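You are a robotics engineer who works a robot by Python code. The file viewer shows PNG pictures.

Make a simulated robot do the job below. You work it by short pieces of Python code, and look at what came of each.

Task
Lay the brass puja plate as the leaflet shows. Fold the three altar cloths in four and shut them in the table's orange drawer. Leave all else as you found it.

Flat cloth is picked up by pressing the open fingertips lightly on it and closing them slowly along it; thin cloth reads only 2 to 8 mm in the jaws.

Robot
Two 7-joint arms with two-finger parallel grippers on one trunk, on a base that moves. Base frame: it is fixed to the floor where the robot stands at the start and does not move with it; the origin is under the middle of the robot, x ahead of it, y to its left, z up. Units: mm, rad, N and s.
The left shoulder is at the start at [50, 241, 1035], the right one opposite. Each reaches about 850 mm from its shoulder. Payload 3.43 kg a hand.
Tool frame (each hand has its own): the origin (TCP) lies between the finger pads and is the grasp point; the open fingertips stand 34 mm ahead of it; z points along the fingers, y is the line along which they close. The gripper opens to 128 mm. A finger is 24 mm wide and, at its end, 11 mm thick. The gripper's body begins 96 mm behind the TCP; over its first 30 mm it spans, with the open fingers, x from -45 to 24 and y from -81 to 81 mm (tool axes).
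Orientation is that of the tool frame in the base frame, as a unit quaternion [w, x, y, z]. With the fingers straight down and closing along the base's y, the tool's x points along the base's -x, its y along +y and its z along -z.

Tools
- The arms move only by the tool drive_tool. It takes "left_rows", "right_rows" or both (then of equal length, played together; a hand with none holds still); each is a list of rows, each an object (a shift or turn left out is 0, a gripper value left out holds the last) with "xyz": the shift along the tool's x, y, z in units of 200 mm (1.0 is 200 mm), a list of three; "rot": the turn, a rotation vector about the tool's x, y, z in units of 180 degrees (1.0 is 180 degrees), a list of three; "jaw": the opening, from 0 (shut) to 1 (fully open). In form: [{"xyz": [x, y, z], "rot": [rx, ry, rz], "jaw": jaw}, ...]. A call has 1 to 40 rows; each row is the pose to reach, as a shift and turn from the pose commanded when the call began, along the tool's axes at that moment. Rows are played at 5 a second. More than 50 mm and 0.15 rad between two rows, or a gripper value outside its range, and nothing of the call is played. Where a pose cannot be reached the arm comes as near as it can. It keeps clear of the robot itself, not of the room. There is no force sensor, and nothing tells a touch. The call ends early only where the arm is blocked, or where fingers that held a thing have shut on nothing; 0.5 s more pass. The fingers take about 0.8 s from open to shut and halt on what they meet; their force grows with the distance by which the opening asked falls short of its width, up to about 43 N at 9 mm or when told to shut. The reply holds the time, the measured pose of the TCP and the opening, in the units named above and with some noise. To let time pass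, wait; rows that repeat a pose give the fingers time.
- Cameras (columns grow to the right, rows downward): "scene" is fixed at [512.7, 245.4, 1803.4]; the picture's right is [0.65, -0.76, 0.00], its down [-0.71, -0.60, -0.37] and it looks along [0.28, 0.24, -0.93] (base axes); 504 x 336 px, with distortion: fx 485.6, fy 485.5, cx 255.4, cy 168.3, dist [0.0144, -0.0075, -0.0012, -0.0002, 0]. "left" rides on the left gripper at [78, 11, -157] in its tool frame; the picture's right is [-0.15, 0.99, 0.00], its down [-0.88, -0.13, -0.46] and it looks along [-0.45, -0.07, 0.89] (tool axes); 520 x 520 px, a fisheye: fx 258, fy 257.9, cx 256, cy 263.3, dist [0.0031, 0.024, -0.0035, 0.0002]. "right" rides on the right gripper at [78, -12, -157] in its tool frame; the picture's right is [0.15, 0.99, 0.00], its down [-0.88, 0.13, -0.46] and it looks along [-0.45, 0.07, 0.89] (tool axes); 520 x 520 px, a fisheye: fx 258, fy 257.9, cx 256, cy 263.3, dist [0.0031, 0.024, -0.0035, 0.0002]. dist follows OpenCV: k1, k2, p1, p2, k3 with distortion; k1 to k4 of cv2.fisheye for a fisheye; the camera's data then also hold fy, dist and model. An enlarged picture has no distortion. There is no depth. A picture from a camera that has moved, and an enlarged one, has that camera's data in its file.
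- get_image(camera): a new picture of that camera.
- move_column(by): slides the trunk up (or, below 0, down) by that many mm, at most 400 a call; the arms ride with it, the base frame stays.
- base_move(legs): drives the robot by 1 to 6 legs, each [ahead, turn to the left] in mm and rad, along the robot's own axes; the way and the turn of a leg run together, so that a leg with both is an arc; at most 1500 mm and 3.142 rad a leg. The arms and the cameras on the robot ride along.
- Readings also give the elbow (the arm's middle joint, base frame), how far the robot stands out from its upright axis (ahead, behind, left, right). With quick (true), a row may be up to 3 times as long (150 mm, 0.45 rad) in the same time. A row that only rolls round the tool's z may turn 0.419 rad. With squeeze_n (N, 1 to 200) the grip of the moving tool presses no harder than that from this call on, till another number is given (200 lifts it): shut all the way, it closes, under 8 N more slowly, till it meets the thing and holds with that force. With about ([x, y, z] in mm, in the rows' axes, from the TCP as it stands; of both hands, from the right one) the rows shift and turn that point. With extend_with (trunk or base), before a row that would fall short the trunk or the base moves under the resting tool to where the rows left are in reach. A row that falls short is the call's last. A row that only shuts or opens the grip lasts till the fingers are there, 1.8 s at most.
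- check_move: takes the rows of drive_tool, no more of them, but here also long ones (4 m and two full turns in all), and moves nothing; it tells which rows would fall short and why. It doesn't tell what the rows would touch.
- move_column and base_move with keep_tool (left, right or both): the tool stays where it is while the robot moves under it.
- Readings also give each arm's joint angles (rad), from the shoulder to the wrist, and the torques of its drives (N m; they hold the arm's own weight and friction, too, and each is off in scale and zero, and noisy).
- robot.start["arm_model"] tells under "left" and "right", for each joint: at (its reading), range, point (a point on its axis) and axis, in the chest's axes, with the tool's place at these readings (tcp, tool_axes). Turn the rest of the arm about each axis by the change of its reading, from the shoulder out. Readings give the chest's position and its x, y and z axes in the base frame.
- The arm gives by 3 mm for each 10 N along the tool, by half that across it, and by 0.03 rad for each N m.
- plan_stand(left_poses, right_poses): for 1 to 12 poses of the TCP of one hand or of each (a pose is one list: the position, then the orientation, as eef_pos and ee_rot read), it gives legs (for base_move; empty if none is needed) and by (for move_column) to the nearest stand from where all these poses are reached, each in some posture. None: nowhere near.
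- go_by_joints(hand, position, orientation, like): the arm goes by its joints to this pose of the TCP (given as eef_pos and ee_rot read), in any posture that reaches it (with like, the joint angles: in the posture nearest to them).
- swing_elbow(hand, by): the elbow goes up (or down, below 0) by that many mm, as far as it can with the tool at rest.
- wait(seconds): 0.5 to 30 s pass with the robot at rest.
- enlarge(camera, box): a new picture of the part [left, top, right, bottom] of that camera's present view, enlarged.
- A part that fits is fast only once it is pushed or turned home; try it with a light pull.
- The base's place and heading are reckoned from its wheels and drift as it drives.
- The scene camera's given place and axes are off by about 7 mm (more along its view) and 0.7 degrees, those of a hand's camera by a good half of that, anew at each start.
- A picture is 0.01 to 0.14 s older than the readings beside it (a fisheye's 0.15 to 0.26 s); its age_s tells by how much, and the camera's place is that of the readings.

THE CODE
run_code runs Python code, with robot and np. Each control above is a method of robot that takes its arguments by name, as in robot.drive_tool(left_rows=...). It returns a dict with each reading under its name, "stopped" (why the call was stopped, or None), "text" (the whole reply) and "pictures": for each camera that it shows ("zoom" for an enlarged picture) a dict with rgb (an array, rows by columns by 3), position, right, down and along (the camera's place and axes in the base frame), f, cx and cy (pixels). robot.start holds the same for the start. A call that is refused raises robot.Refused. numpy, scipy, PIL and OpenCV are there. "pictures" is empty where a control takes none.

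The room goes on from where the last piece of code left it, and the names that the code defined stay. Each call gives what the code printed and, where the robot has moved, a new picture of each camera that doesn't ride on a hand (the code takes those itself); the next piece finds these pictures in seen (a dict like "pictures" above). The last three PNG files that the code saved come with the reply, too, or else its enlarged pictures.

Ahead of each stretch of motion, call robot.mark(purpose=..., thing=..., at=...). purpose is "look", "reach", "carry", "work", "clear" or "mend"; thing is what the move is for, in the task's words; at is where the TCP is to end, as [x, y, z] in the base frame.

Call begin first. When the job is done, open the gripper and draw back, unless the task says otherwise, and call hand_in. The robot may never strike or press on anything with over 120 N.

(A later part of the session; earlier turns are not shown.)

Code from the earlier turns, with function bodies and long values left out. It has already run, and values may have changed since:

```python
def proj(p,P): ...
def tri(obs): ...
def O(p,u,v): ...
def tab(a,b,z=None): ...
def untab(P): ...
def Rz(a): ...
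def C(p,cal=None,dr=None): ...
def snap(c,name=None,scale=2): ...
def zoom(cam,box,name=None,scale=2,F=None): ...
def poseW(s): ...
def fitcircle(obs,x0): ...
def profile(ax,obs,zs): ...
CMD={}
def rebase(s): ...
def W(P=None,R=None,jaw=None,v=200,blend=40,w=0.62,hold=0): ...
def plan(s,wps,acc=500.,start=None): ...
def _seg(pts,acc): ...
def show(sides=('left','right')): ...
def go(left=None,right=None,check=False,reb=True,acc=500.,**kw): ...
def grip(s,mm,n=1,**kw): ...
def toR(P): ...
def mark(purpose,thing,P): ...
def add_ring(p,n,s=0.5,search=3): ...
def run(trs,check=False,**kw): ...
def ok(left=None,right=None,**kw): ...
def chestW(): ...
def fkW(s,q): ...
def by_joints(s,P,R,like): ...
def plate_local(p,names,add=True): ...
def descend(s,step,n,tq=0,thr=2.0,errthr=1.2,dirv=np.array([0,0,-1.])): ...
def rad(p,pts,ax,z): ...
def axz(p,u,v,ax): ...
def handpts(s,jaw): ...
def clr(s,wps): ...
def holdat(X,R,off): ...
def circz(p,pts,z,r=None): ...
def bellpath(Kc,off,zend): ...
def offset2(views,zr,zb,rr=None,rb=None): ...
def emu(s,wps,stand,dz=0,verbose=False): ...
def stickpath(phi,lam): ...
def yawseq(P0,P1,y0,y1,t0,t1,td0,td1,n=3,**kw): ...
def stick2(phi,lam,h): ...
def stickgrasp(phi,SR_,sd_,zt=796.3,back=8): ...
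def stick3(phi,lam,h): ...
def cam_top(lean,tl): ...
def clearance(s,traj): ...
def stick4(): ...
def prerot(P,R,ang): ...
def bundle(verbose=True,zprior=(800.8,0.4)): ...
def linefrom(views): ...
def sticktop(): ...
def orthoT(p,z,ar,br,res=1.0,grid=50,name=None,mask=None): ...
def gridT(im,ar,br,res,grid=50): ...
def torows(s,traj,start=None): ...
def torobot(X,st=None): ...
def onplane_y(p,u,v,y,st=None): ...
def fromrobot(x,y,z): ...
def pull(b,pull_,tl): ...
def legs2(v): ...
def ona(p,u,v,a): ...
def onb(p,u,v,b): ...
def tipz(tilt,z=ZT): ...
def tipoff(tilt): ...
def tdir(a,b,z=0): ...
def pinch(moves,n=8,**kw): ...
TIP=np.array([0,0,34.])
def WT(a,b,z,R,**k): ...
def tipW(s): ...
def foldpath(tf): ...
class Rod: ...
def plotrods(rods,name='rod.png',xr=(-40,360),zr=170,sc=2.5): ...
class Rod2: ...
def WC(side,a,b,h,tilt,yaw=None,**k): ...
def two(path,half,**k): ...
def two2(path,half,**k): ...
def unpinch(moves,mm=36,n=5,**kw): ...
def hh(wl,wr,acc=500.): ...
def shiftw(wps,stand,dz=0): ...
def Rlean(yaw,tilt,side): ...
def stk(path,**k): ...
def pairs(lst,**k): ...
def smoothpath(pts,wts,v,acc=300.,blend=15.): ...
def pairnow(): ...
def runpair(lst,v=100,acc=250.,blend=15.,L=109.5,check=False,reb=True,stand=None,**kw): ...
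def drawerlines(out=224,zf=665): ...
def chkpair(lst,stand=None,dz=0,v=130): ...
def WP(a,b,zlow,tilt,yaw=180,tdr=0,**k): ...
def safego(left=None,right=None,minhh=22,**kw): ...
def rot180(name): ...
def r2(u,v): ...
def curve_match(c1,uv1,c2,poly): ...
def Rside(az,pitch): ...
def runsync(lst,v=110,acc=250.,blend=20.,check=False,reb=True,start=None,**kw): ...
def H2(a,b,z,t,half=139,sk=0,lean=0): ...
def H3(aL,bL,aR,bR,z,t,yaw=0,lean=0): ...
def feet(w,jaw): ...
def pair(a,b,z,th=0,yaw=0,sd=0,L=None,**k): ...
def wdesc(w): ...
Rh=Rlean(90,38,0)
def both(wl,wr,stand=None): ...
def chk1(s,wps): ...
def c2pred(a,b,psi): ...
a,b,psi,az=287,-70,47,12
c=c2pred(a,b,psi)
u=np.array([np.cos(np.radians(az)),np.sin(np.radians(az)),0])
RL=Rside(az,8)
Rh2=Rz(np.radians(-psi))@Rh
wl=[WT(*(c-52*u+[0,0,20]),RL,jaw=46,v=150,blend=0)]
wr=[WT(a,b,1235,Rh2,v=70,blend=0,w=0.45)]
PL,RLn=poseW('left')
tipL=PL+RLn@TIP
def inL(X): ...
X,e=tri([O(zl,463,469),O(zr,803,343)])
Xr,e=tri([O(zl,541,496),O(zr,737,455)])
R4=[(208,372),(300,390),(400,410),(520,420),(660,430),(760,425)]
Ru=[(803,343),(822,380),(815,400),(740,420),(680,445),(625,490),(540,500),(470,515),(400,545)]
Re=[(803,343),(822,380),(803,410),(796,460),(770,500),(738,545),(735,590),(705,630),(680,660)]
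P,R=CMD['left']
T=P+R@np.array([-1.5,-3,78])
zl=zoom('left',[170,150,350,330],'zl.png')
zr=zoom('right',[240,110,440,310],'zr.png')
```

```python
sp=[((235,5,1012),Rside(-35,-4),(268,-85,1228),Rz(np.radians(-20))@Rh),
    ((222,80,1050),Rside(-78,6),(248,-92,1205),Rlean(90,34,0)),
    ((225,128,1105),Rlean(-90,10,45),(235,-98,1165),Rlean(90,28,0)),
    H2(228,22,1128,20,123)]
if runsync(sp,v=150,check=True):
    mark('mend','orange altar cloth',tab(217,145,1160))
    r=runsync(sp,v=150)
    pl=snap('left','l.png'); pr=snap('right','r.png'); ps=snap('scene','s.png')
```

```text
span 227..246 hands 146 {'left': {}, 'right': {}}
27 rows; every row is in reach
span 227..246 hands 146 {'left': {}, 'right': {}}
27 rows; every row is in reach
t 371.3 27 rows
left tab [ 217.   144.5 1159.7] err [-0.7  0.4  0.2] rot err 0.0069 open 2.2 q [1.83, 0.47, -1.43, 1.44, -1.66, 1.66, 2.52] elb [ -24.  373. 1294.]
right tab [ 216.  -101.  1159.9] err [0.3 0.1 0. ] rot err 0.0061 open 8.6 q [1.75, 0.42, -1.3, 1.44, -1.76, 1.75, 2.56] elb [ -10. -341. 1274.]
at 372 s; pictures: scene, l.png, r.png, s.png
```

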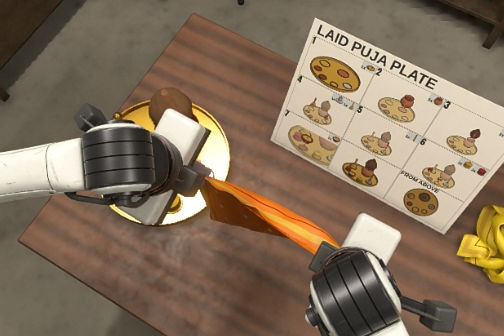

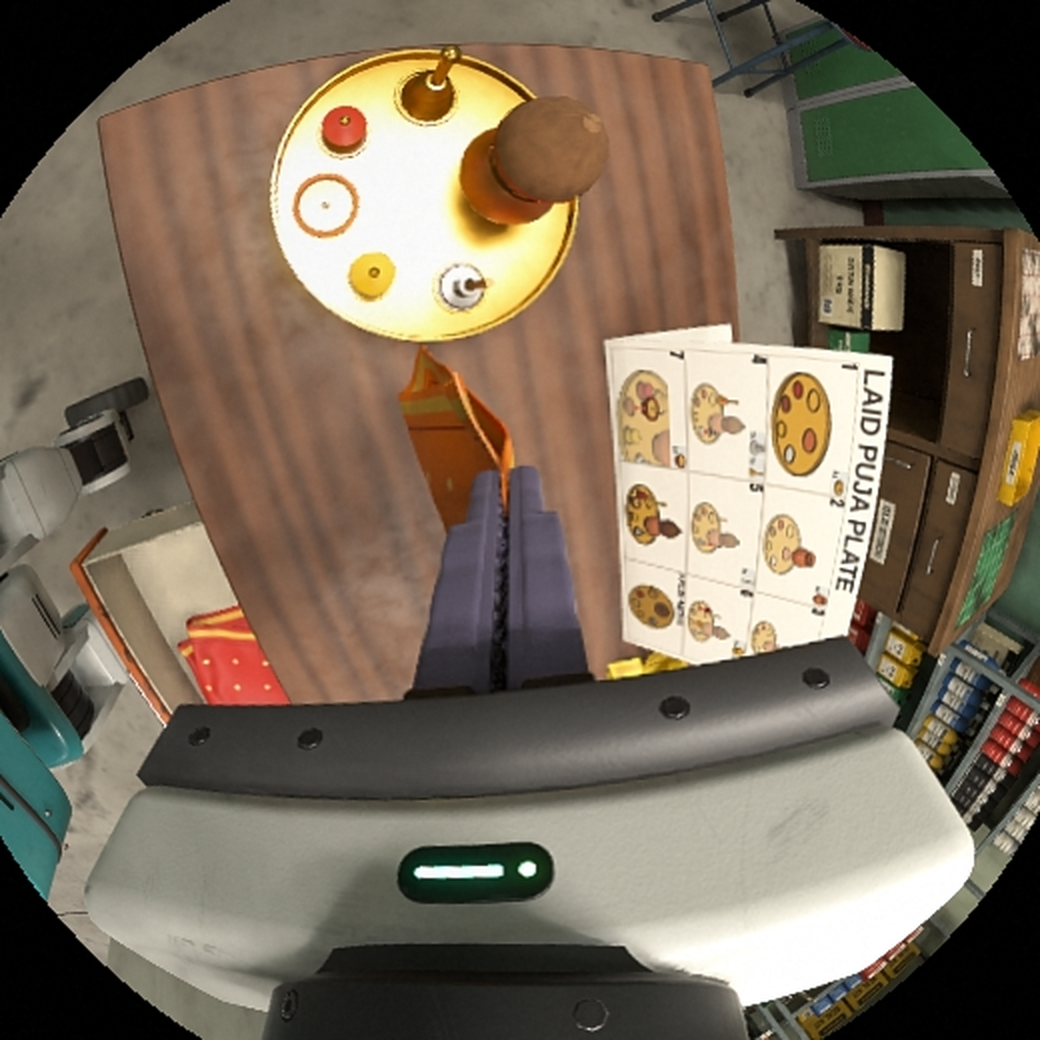

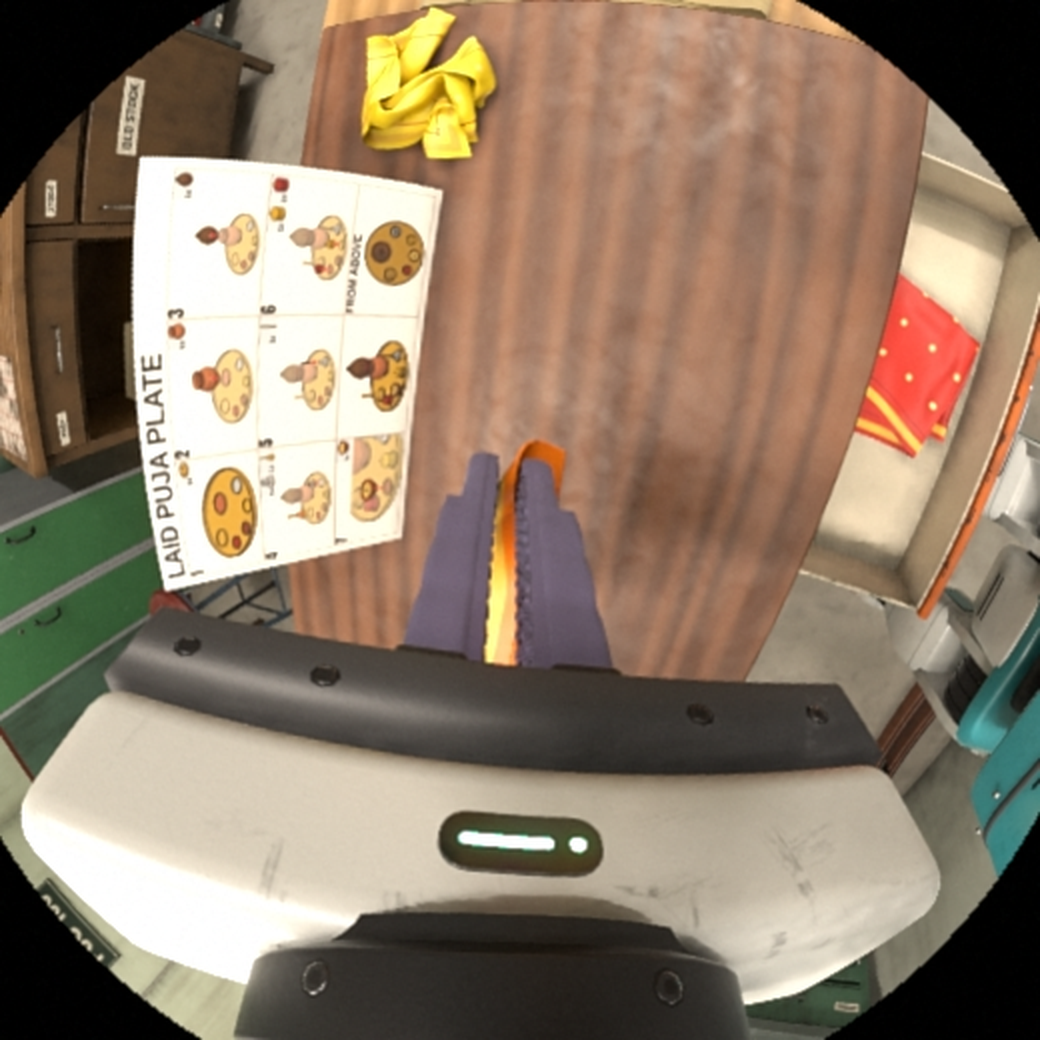

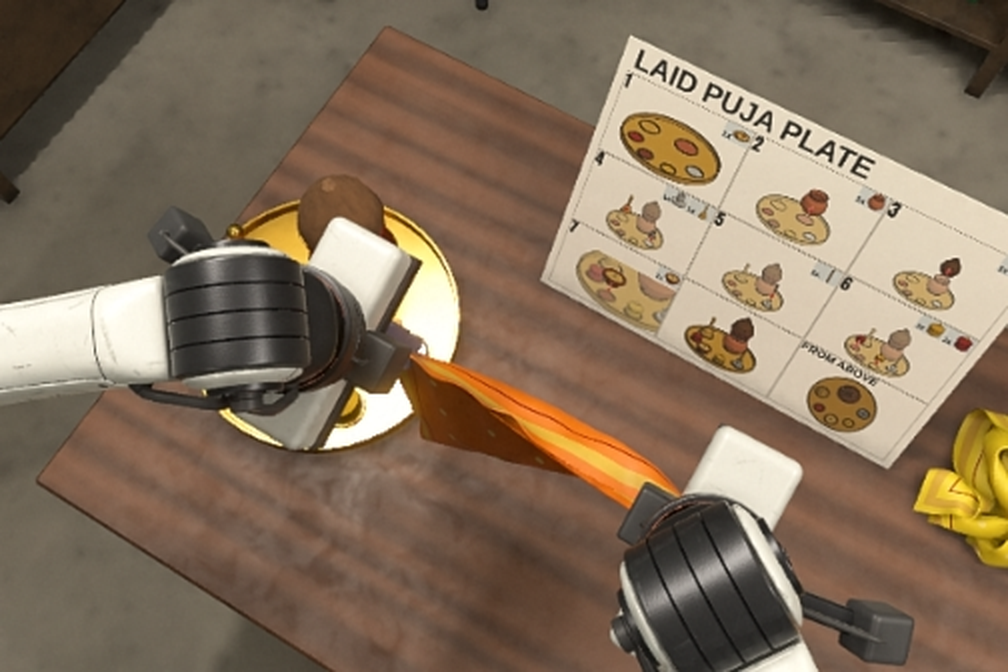

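```python
zl=zoom('left',[180,160,300,280],'zl.png'); zr=zoom('right',[215,200,335,320],'zr.png'); zs=zoom('scene',[190,165,350,272],'zs.png')
```

```text
at 372 s; pictures: zl.png, zr.png, zs.png
```

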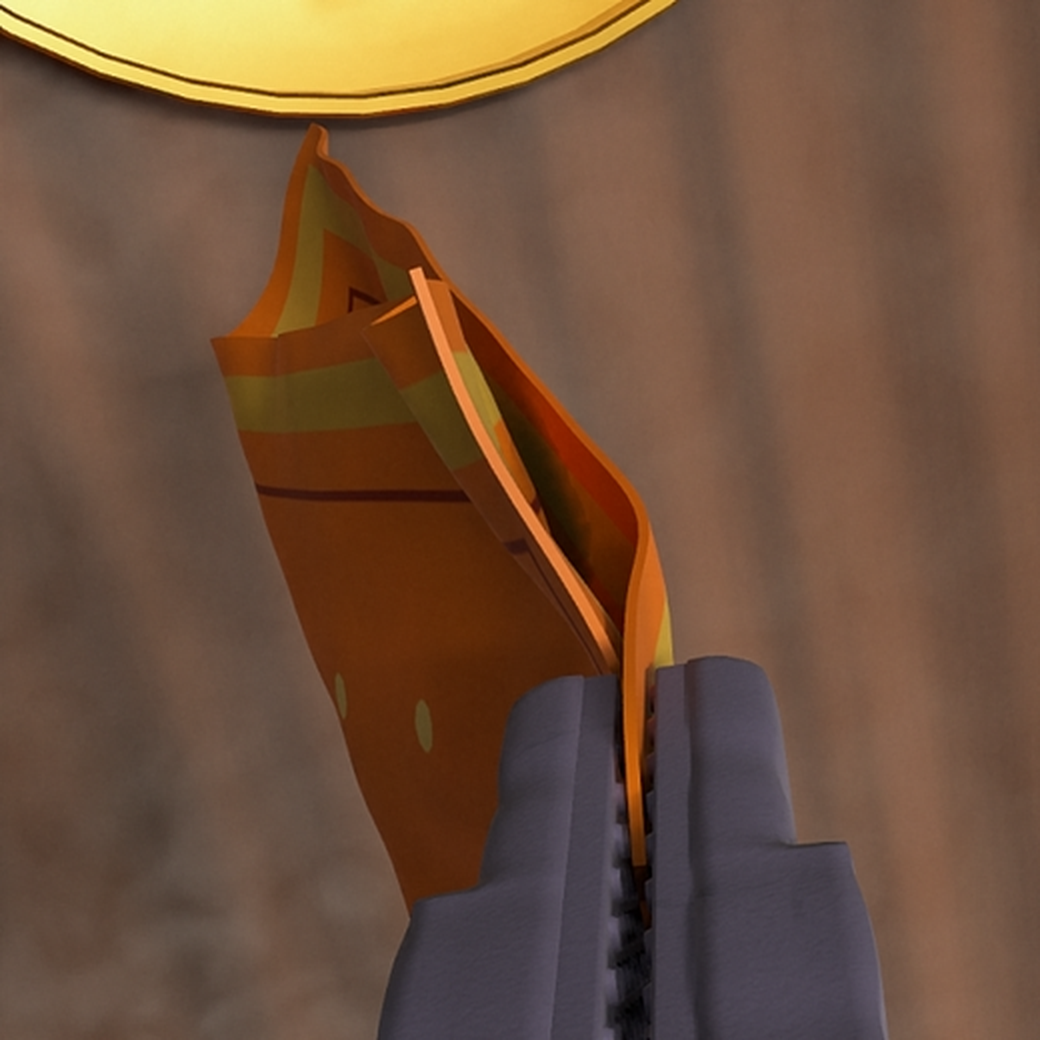

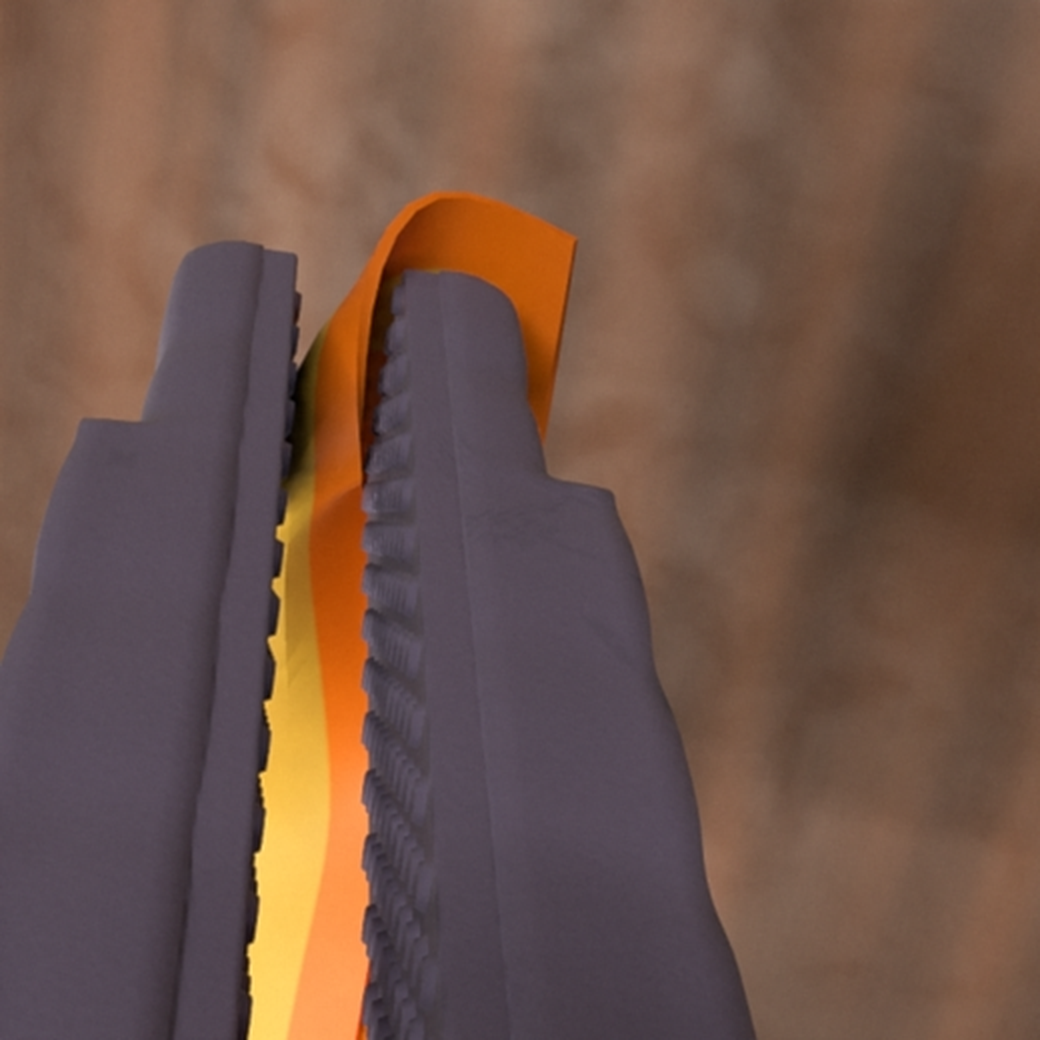

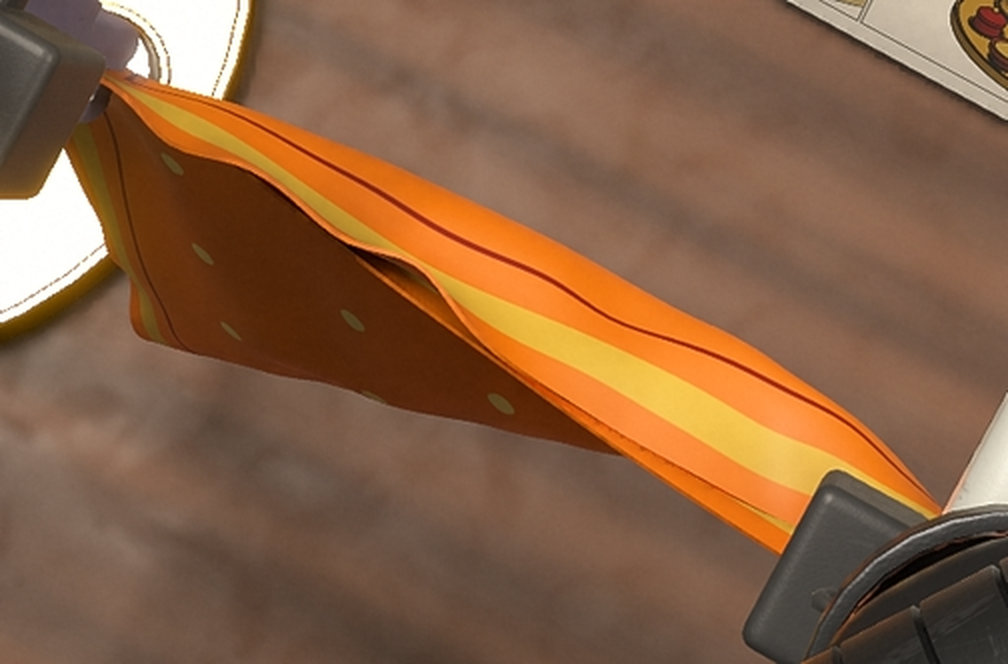

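```python
rebase('left')
w=[WT(228,153,1128,Rlean(-90,20,25),v=30,blend=0,w=0.35)]
tr=plan('left',w); tr=[(CMD['left'][0],CMD['left'][1],0.)]*2+tr
mark('mend','orange altar cloth',tr[-1][0])
r=run({'left':tr},True)
if 'short' not in r['text']:
    run({'left':tr},squeeze_n=6); show(['right'])
    zl=zoom('left',[180,160,300,280],'zl.png'); zr=zoom('right',[215,180,355,320],'zr.png'); zs=zoom('scene',[170,155,380,295],'zs.png')
```

```text
9 rows; every row is in reach
t 374.2 9 rows
left tab [ 216.5  166.  1156.3] err [-0.3  0.5  0.7] rot err 0.0065 open 2.6 q [1.66, 0.74, -1.25, 1.55, -1.48, 1.4, 2.47] elb [ -60.  446. 1243.]
right tab [ 216.1 -100.8 1160.2] err [ 0.3 -0.1 -0.3] rot err 0.0047 open 8.9 q [1.75, 0.42, -1.3, 1.44, -1.76, 1.75, 2.56] elb [ -10. -341. 1274.]
at 375 s; pictures: scene, zl.png, zr.png, zs.png
```

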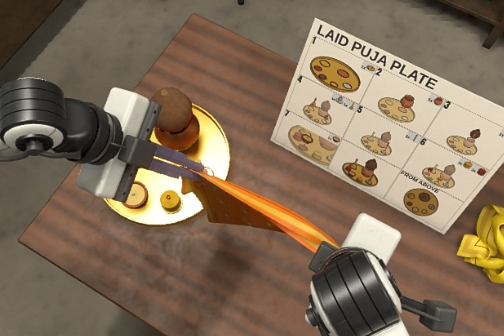

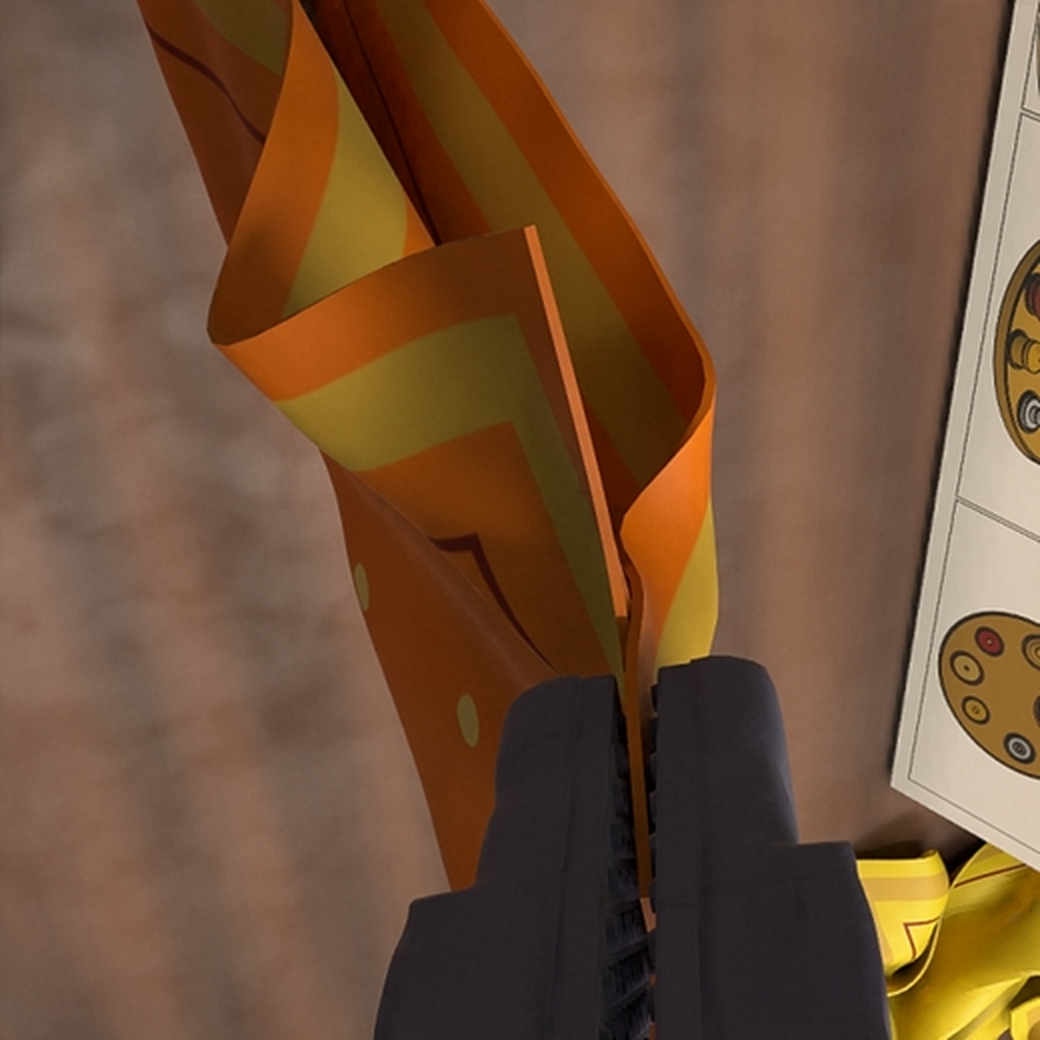

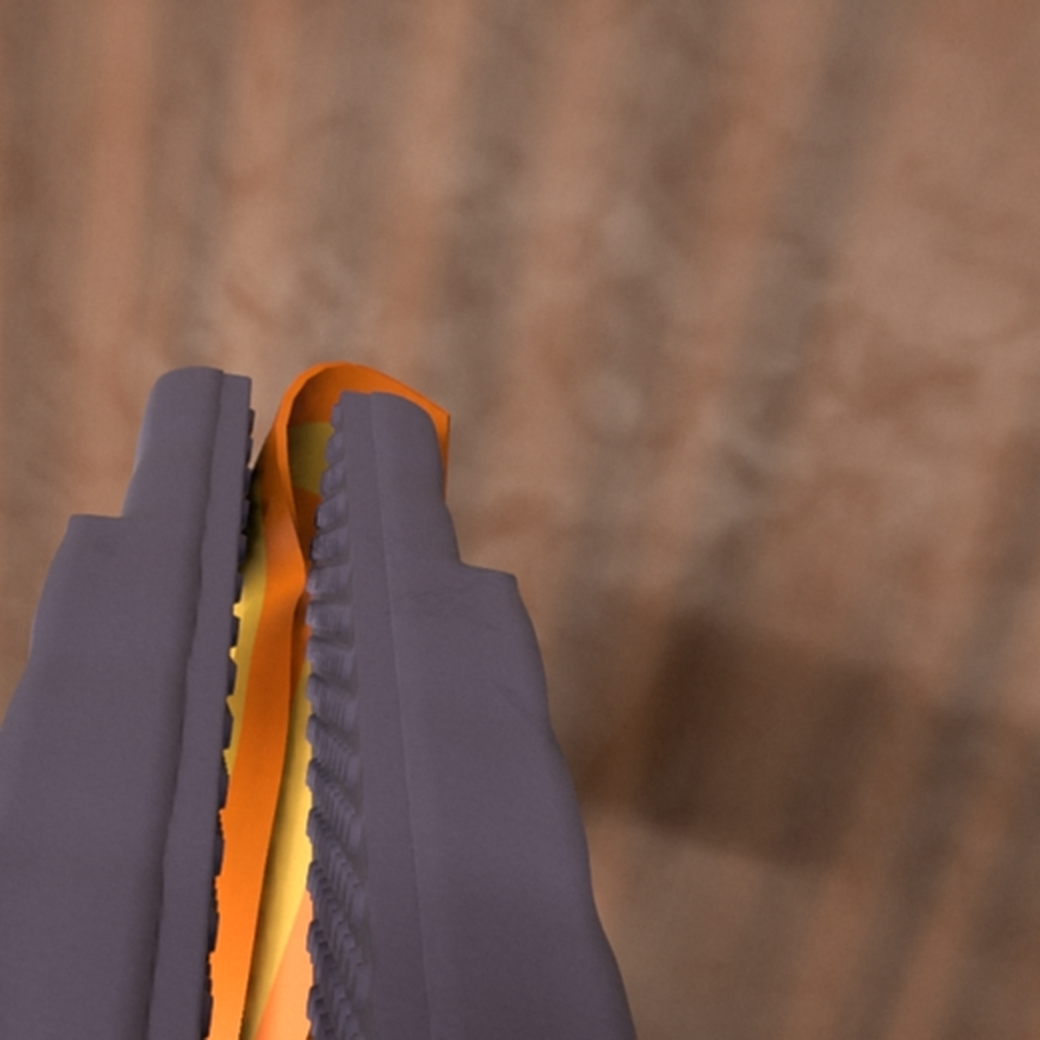

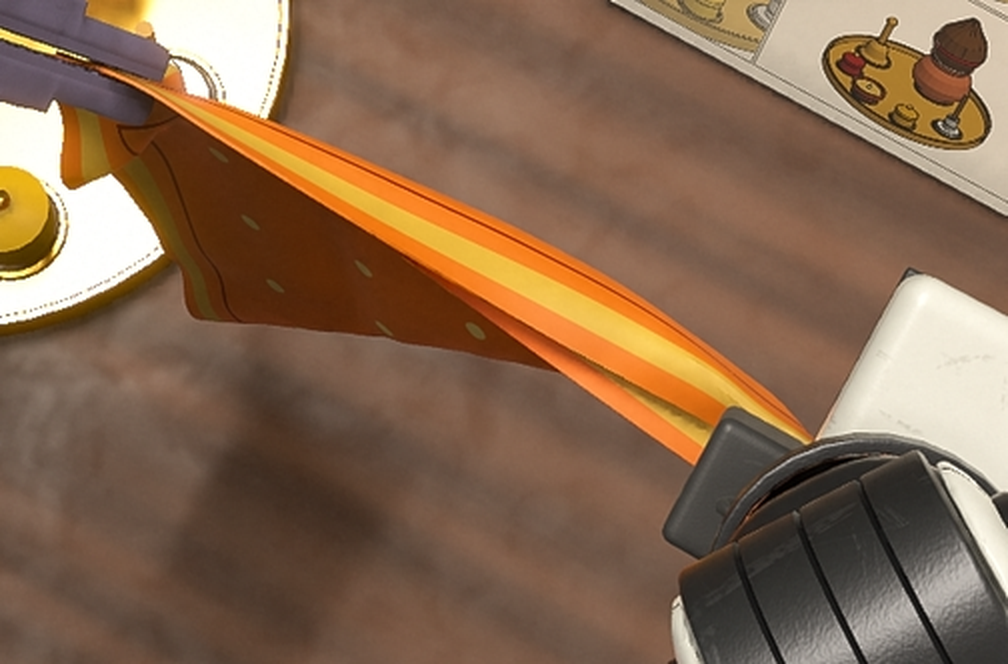

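```python
rebase('left')
w=[WT(228,163,1128,Rlean(-90,20,-6),v=30,blend=0,w=0.35)]
tr=plan('left',w); tr=[(CMD['left'][0],CMD['left'][1],0.)]*2+tr
mark('mend','orange altar cloth',tr[-1][0])
r=run({'left':tr},True)
if 'short' not in r['text']:
    run({'left':tr},squeeze_n=2); show(['right'])
    zl=zoom('left',[180,160,300,280],'zl.png'); zr=zoom('right',[215,180,355,320],'zr.png'); zs=zoom('scene',[170,155,380,295],'zs.png')
```

```text
10 rows; every row is in reach
t 377.2 10 rows
left tab [ 215.4  159.6 1161. ] err [ 0.9  0.2 -1.2] rot err 0.0094 open 2.9 q [1.85, 0.45, -1.46, 1.44, -1.7, 1.73, 2.5] elb [ -23.  368. 1299.]
right tab [ 216.1 -100.9 1160.3] err [ 0.3 -0.  -0.4] rot err 0.0057 open 8.6 q [1.75, 0.42, -1.3, 1.44, -1.76, 1.75, 2.56] elb [ -10. -341. 1274.]
at 377 s; pictures: scene, zl.png, zr.png, zs.png
```

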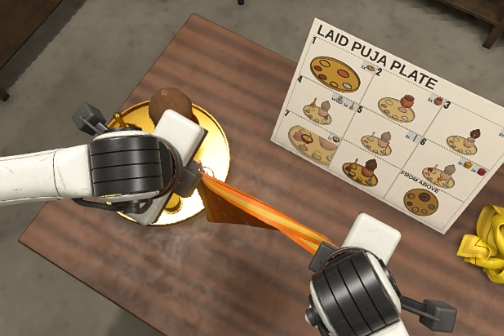

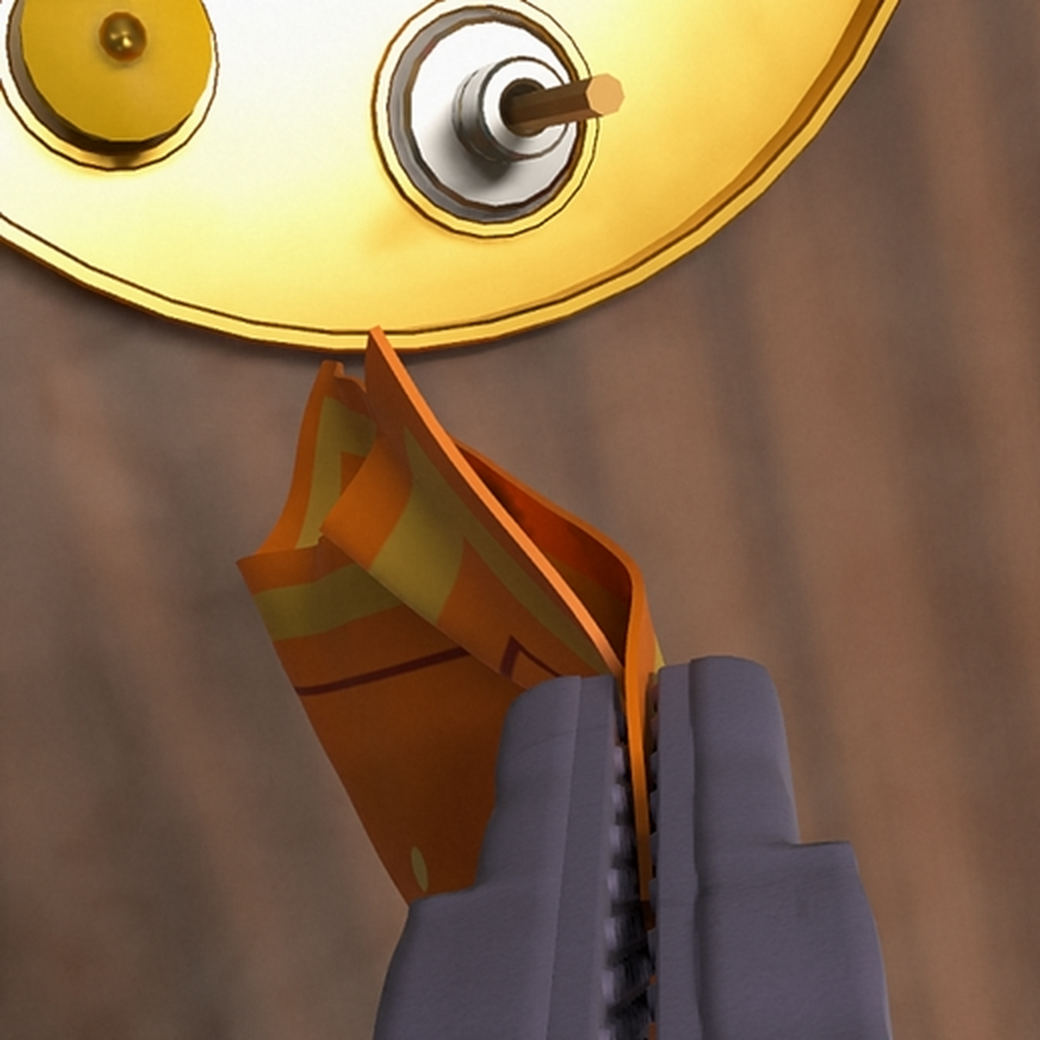

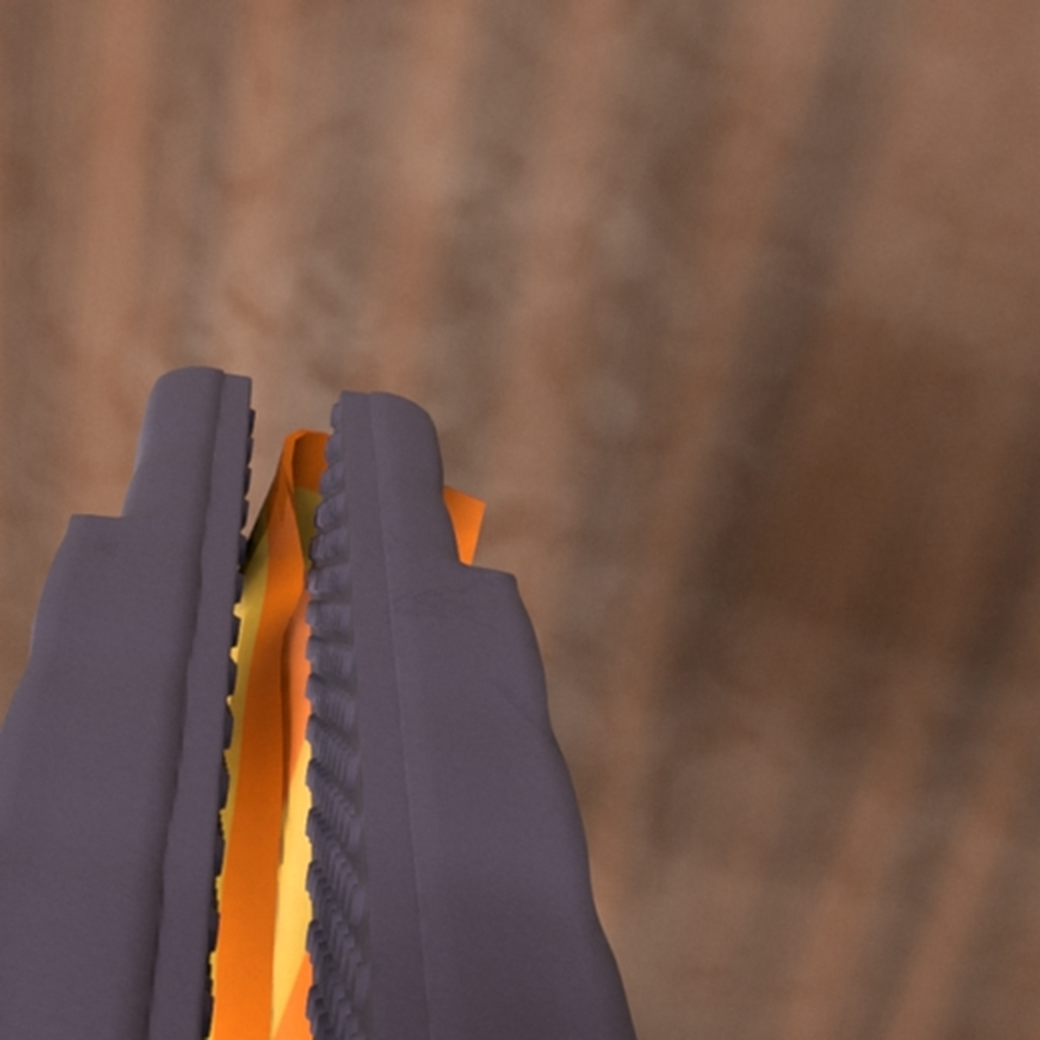

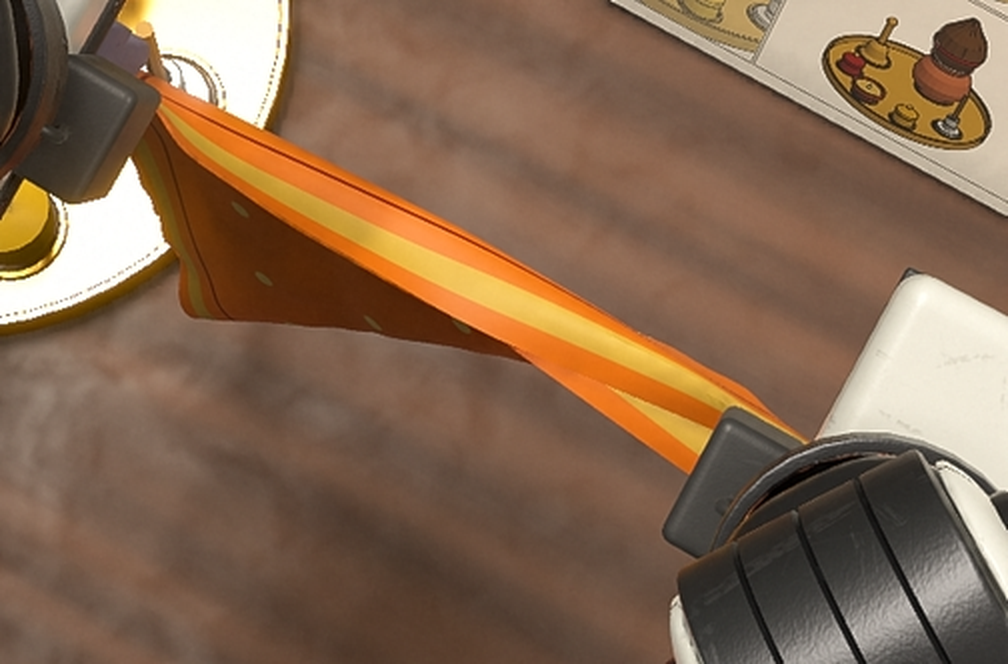

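```python
Tg=untab(T+RLn@TIP); print(Tg)
back=[((226,128,1105),Rlean(-90,10,45),(235,-98,1165),Rlean(90,28,0)),
      ((222,80,1050),Rside(-78,6),(248,-92,1205),Rlean(90,34,0)),
      ((235,8,1012),Rside(-35,-4),(268,-85,1228),Rz(np.radians(-20))@Rh),
      (tuple(untab(T+RLn@(TIP+np.array([0,12,-5])))),Rside(8,8),(287,-70,1235),Rz(np.radians(-44))@Rh)]
if runsync(back,v=170,check=True):
    mark('mend','orange altar cloth',T)
    r=runsync(back,v=170,squeeze_n=200)
    rebase('left'); P,R=CMD['left']
    run({'left':[(P,R,16/128)]*2})
    zl=zoom('left',[170,150,350,330],'zl.png'); zr=zoom('right',[240,110,440,310],'zr.png')
```

```text
[ 265.9741687   -63.34068681 1000.45954877]
span 227..263 hands 137 {'left': {}, 'right': {}}
28 rows; every row is in reach
span 227..263 hands 137 {'left': {}, 'right': {}}
28 rows; every row is in reach
t 383.4 28 rows
left tab [ 225.8  -57.4 1006.1] err [-0.5  0.  -0.2] rot err 0.0044 open 2.2 q [0.68, -0.15, -1.18, 1.42, -0.81, -1.43, 1.32] elb [-101.  185.  986.]
right tab [ 272.5  -54.9 1260.8] err [-0.4 -0.6  1. ] rot err 0.0082 open 8.4 q [1.98, -0.18, -1.45, 0.62, -2.06, 1.89, 2.97] elb [ -20. -158. 1340.]
t 384.5 2 rows
left tab [ 225.9  -57.6 1006.1] err [-0.1  0.2  0. ] rot err 0.0 open 16.1 q [0.68, -0.15, -1.19, 1.42, -0.81, -1.43, 1.32] elb [-101.  185.  986.]
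at 386 s; pictures: scene, zl.png, zr.png
```

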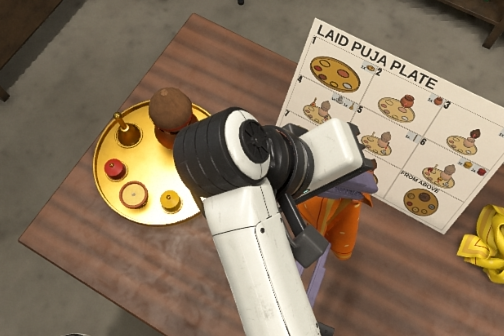

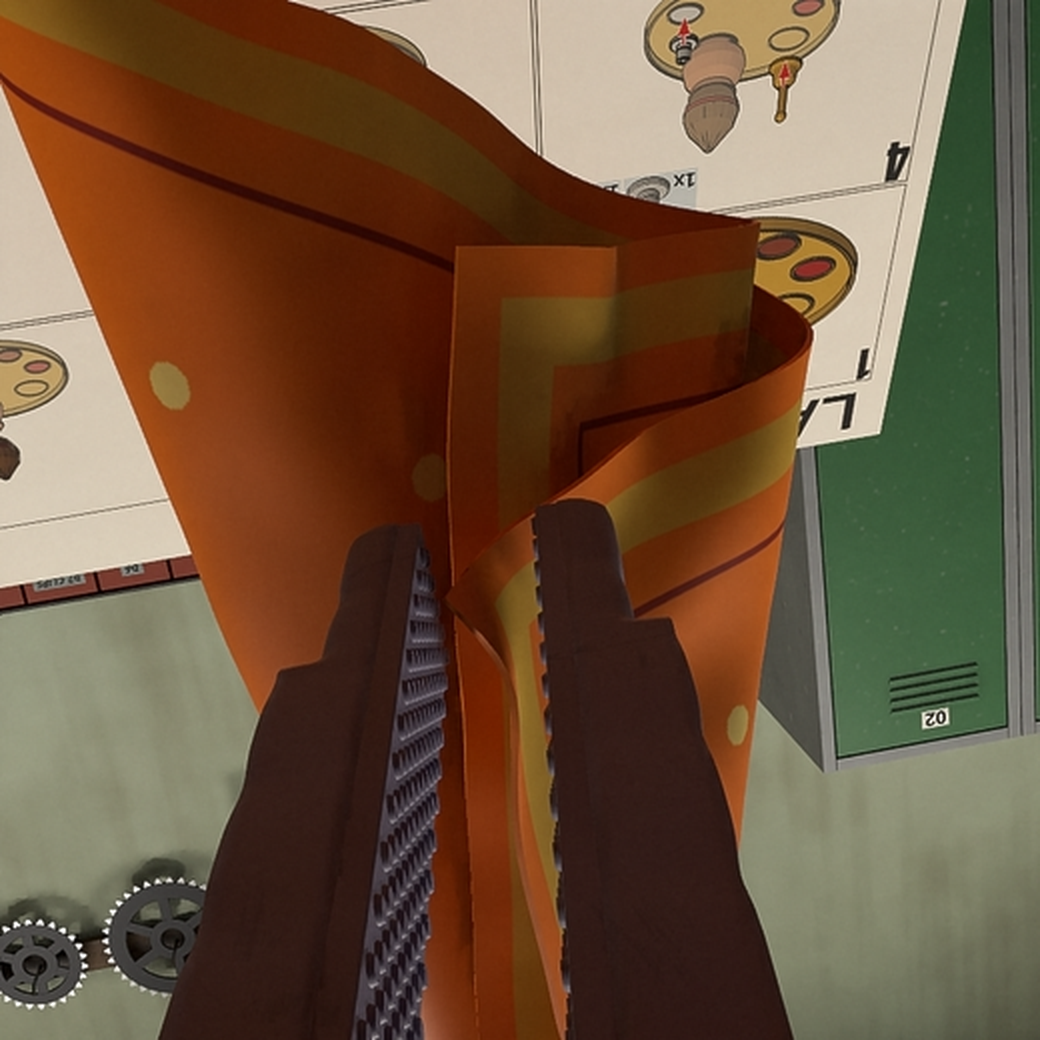

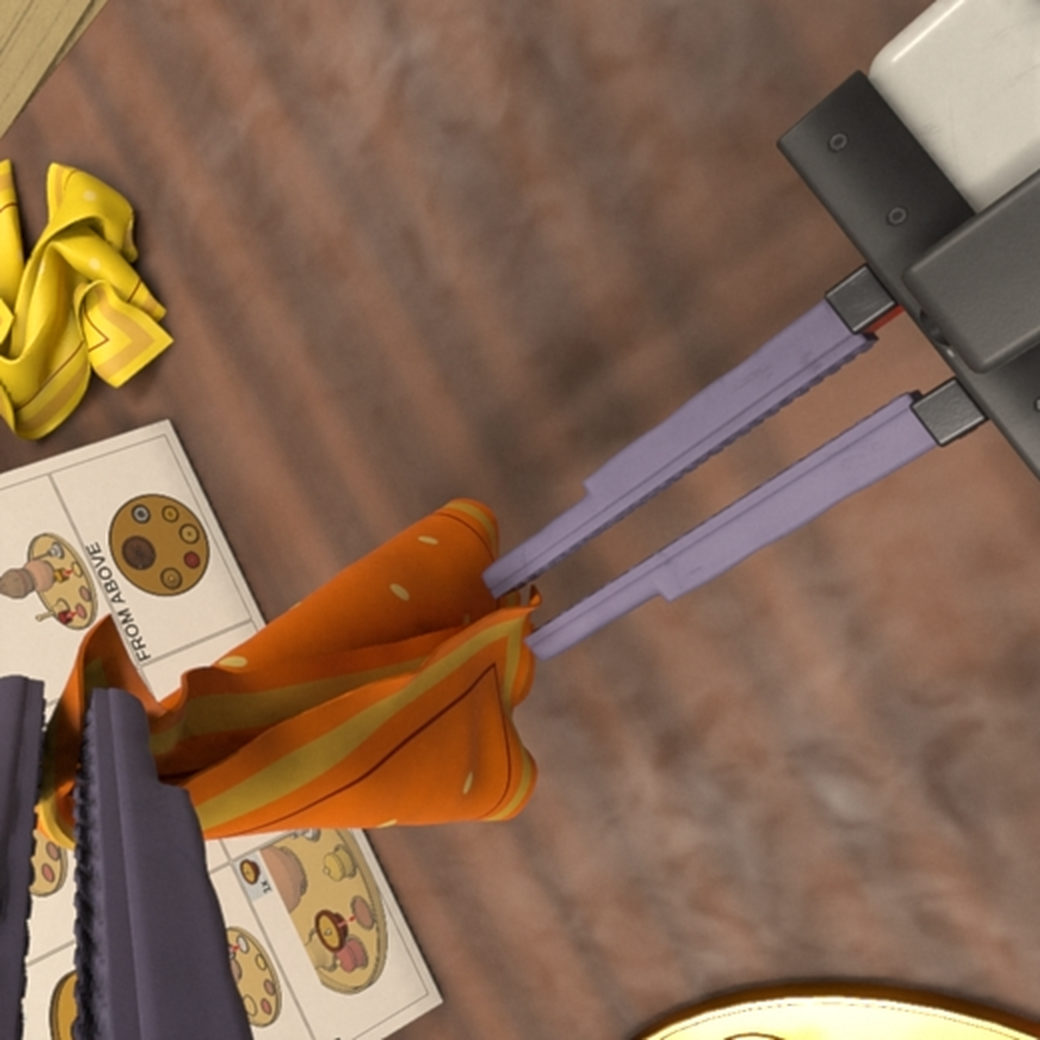

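```python
PL,RLn=poseW('left'); tipL=PL+RLn@TIP
zr=zoom('right',[310,195,370,255],'zr.png'); zl=zoom('left',[215,185,305,275],'zl.png')
```

```text
at 387 s; pictures: zr.png, zl.png
```

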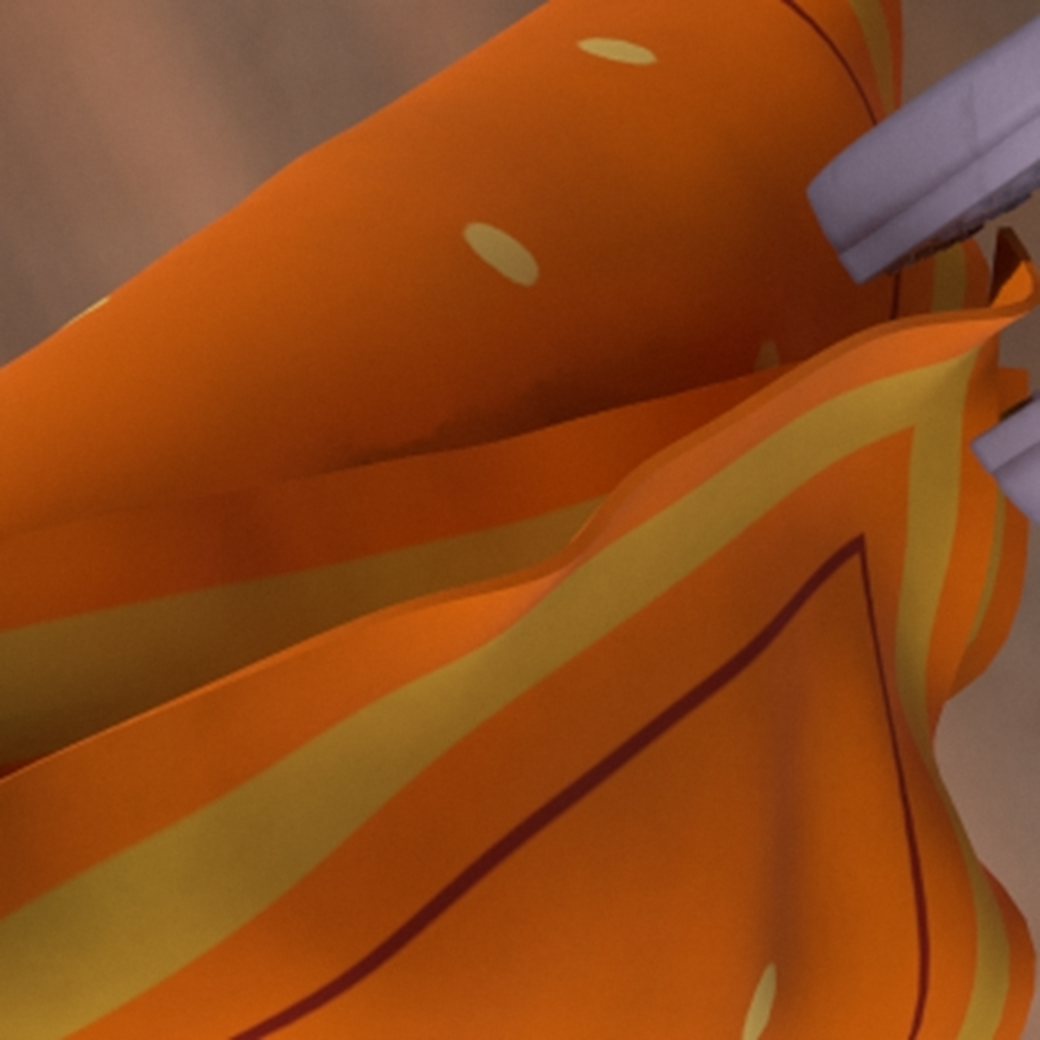

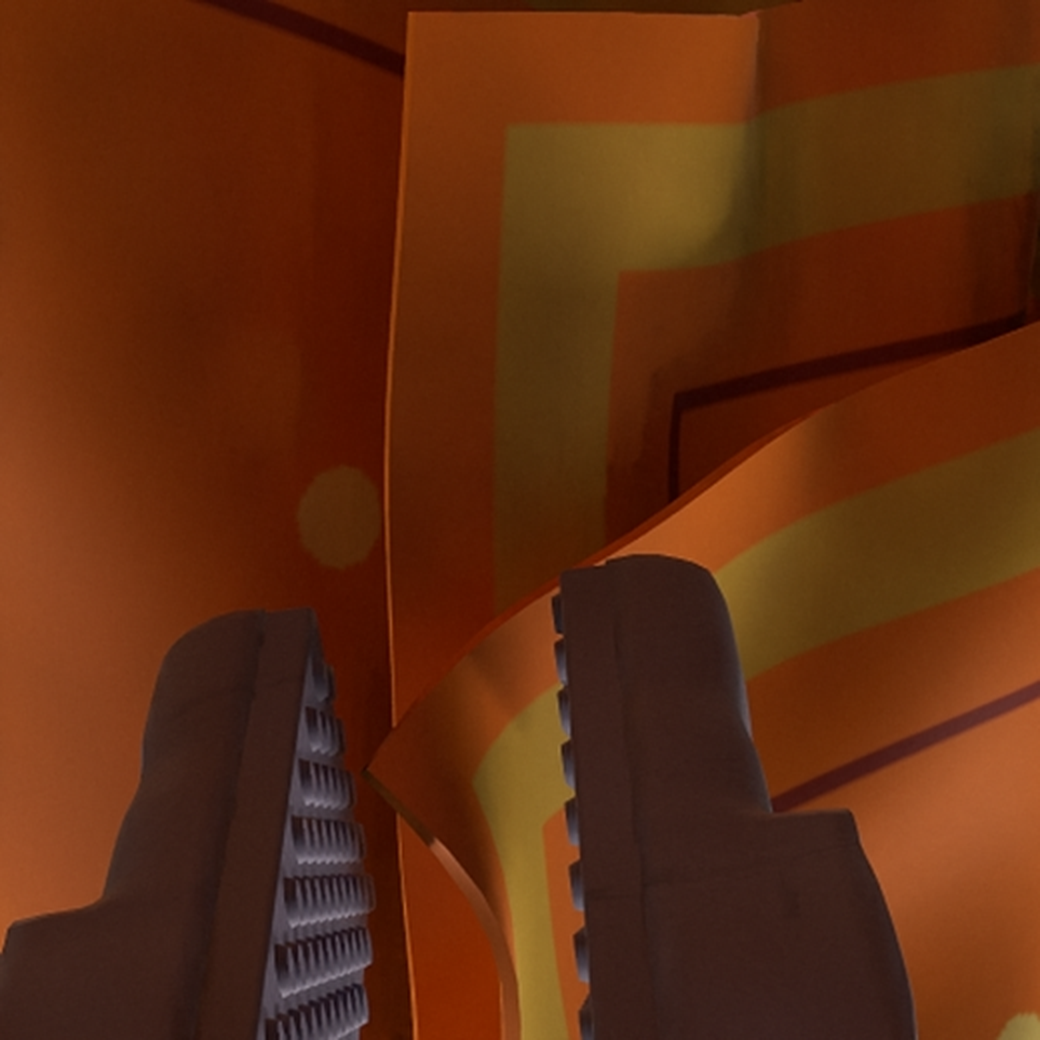

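```python
def T2(a,b,n=''):
    X,e=tri([O(zl,*a),O(zr,*b)]); print(n,inL(X),e[0])
T2((363,769),(1006,228),'C2 corner')
T2((472,775),(980,348),'stripe outer corner')
T2((543,827),(913,427),'stripe inner corner')
T2((312,608),(858,283),'-y finger (wrong side)')
T2((340,517),(767,358),'lobe dot')
R4=[(330,470),(480,445),(640,405),(780,367),(900,335),(1000,310)]
for p in [(408,12),(390,350),(385,520),(392,700),(400,850),(413,1030)]:
    q=curve_match(zl,p,zr,R4); print('C4 edge',p,inL(tab(*q[0])),q[1],q[2])
Ru=[(1006,228),(1035,280),(1020,305),(900,325),(800,365),(700,425),(630,475),(570,550)]
for p in [(400,810),(440,850),(495,920),(510,1020)]:
    q=curve_match(zl,p,zr,Ru); print('C2 up',p,inL(tab(*q[0])),q[1],q[2])
Rl=[(1006,228),(993,300),(998,400),(995,500),(985,600),(950,690),(935,750),(975,860),(1030,940)]
for p in [(400,728),(480,642),(560,585),(680,500),(820,415)]:
    q=curve_match(zl,p,zr,Rl); print('C2 low',p,inL(tab(*q[0])),q[1],q[2])
# check of the calibration: upper pad corners of the left fingers as the right camera sees them
for y in(-8,8): print(proj(C(zr),tipL+RLn@np.array([-12,y,0]))[0]*2)
```

```text
C2 corner [ -2.9 -13.4  -2.9] 0.2
stripe outer corner [-7.2 -5.9  3.4] 0.7
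stripe inner corner [-14.9  -2.3   9.2] 0.0
-y finger (wrong side) [  3.3 -17.2  13.5] 0.2
lobe dot [  5.7 -15.9  26. ] 0.8
C4 edge (408, 12) [43.1 -6.8 20.8] 3.0 [996. 311.]
C4 edge (390, 350) [22.2 -8.3 11.9] 0.2 [1000.  310.]
C4 edge (385, 520) [  9.2 -10.6  13.7] 0.0 [921. 330.]
C4 edge (392, 700) [ -5.4 -12.5  14.8] 0.0 [840. 351.]
C4 edge (400, 850) [-18.3 -14.   15.6] 0.0 [768. 370.]
C4 edge (413, 1030) [-34.5 -15.5  15.8] 0.0 [681. 394.]
C2 up (400, 810) [ -5.9 -11.5  -3.9] 0.0 [1014.  243.]
C2 up (440, 850) [-8.9 -9.  -4.8] 0.0 [1027.  265.]
C2 up (495, 920) [-14.9  -6.1  -4.8] 0.0 [1021.  304.]
C2 up (510, 1020) [-21.5  -5.9  -7.8] 0.0 [1023.  300.]
C2 low (400, 728) [ -1.4 -10.9   0.1] 0.1 [1000.  264.]
C2 low (480, 642) [ 1.8 -4.7  6.1] 0.0 [996. 350.]
C2 low (560, 585) [ 3.6  1.4 10.7] 0.1 [997. 425.]
C2 low (680, 500) [ 5.7 11.  19. ] 0.0 [990. 550.]
C2 low (820, 415) [ 6.3 22.8 32.8] 0.0 [942. 722.]
[856.02326736 303.91196294]
[955.14166911 446.979368  ]
at 387 s; pictures: none, as the robot has not moved
```

```python
rebase('left'); P,R=CMD['left']
pts=[(-3,0,5),(-5,1.5,9),(-7,5,13),(-7,7,15)]
tr=[(P+R@np.array(p),R,16/128) for p in pts]+[(P+R@np.array(pts[-1]),R,0.)]
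mark('mend','orange altar cloth',tr[-1][0])
run({'left':tr})
zr=zoom('right',[300,185,380,265],'zr.png'); zl=zoom('left',[200,170,320,290],'zl.png')
```

```text
t 389.6 5 rows
left tab [ 240.3  -48.  1011.3] err [ 0.4 -0.5 -0.3] rot err 0.005 open 1.9 q [0.7, -0.13, -1.15, 1.42, -0.78, -1.4, 1.3] elb [-94. 191. 989.]
at 390 s; pictures: scene, zr.png, zl.png
```

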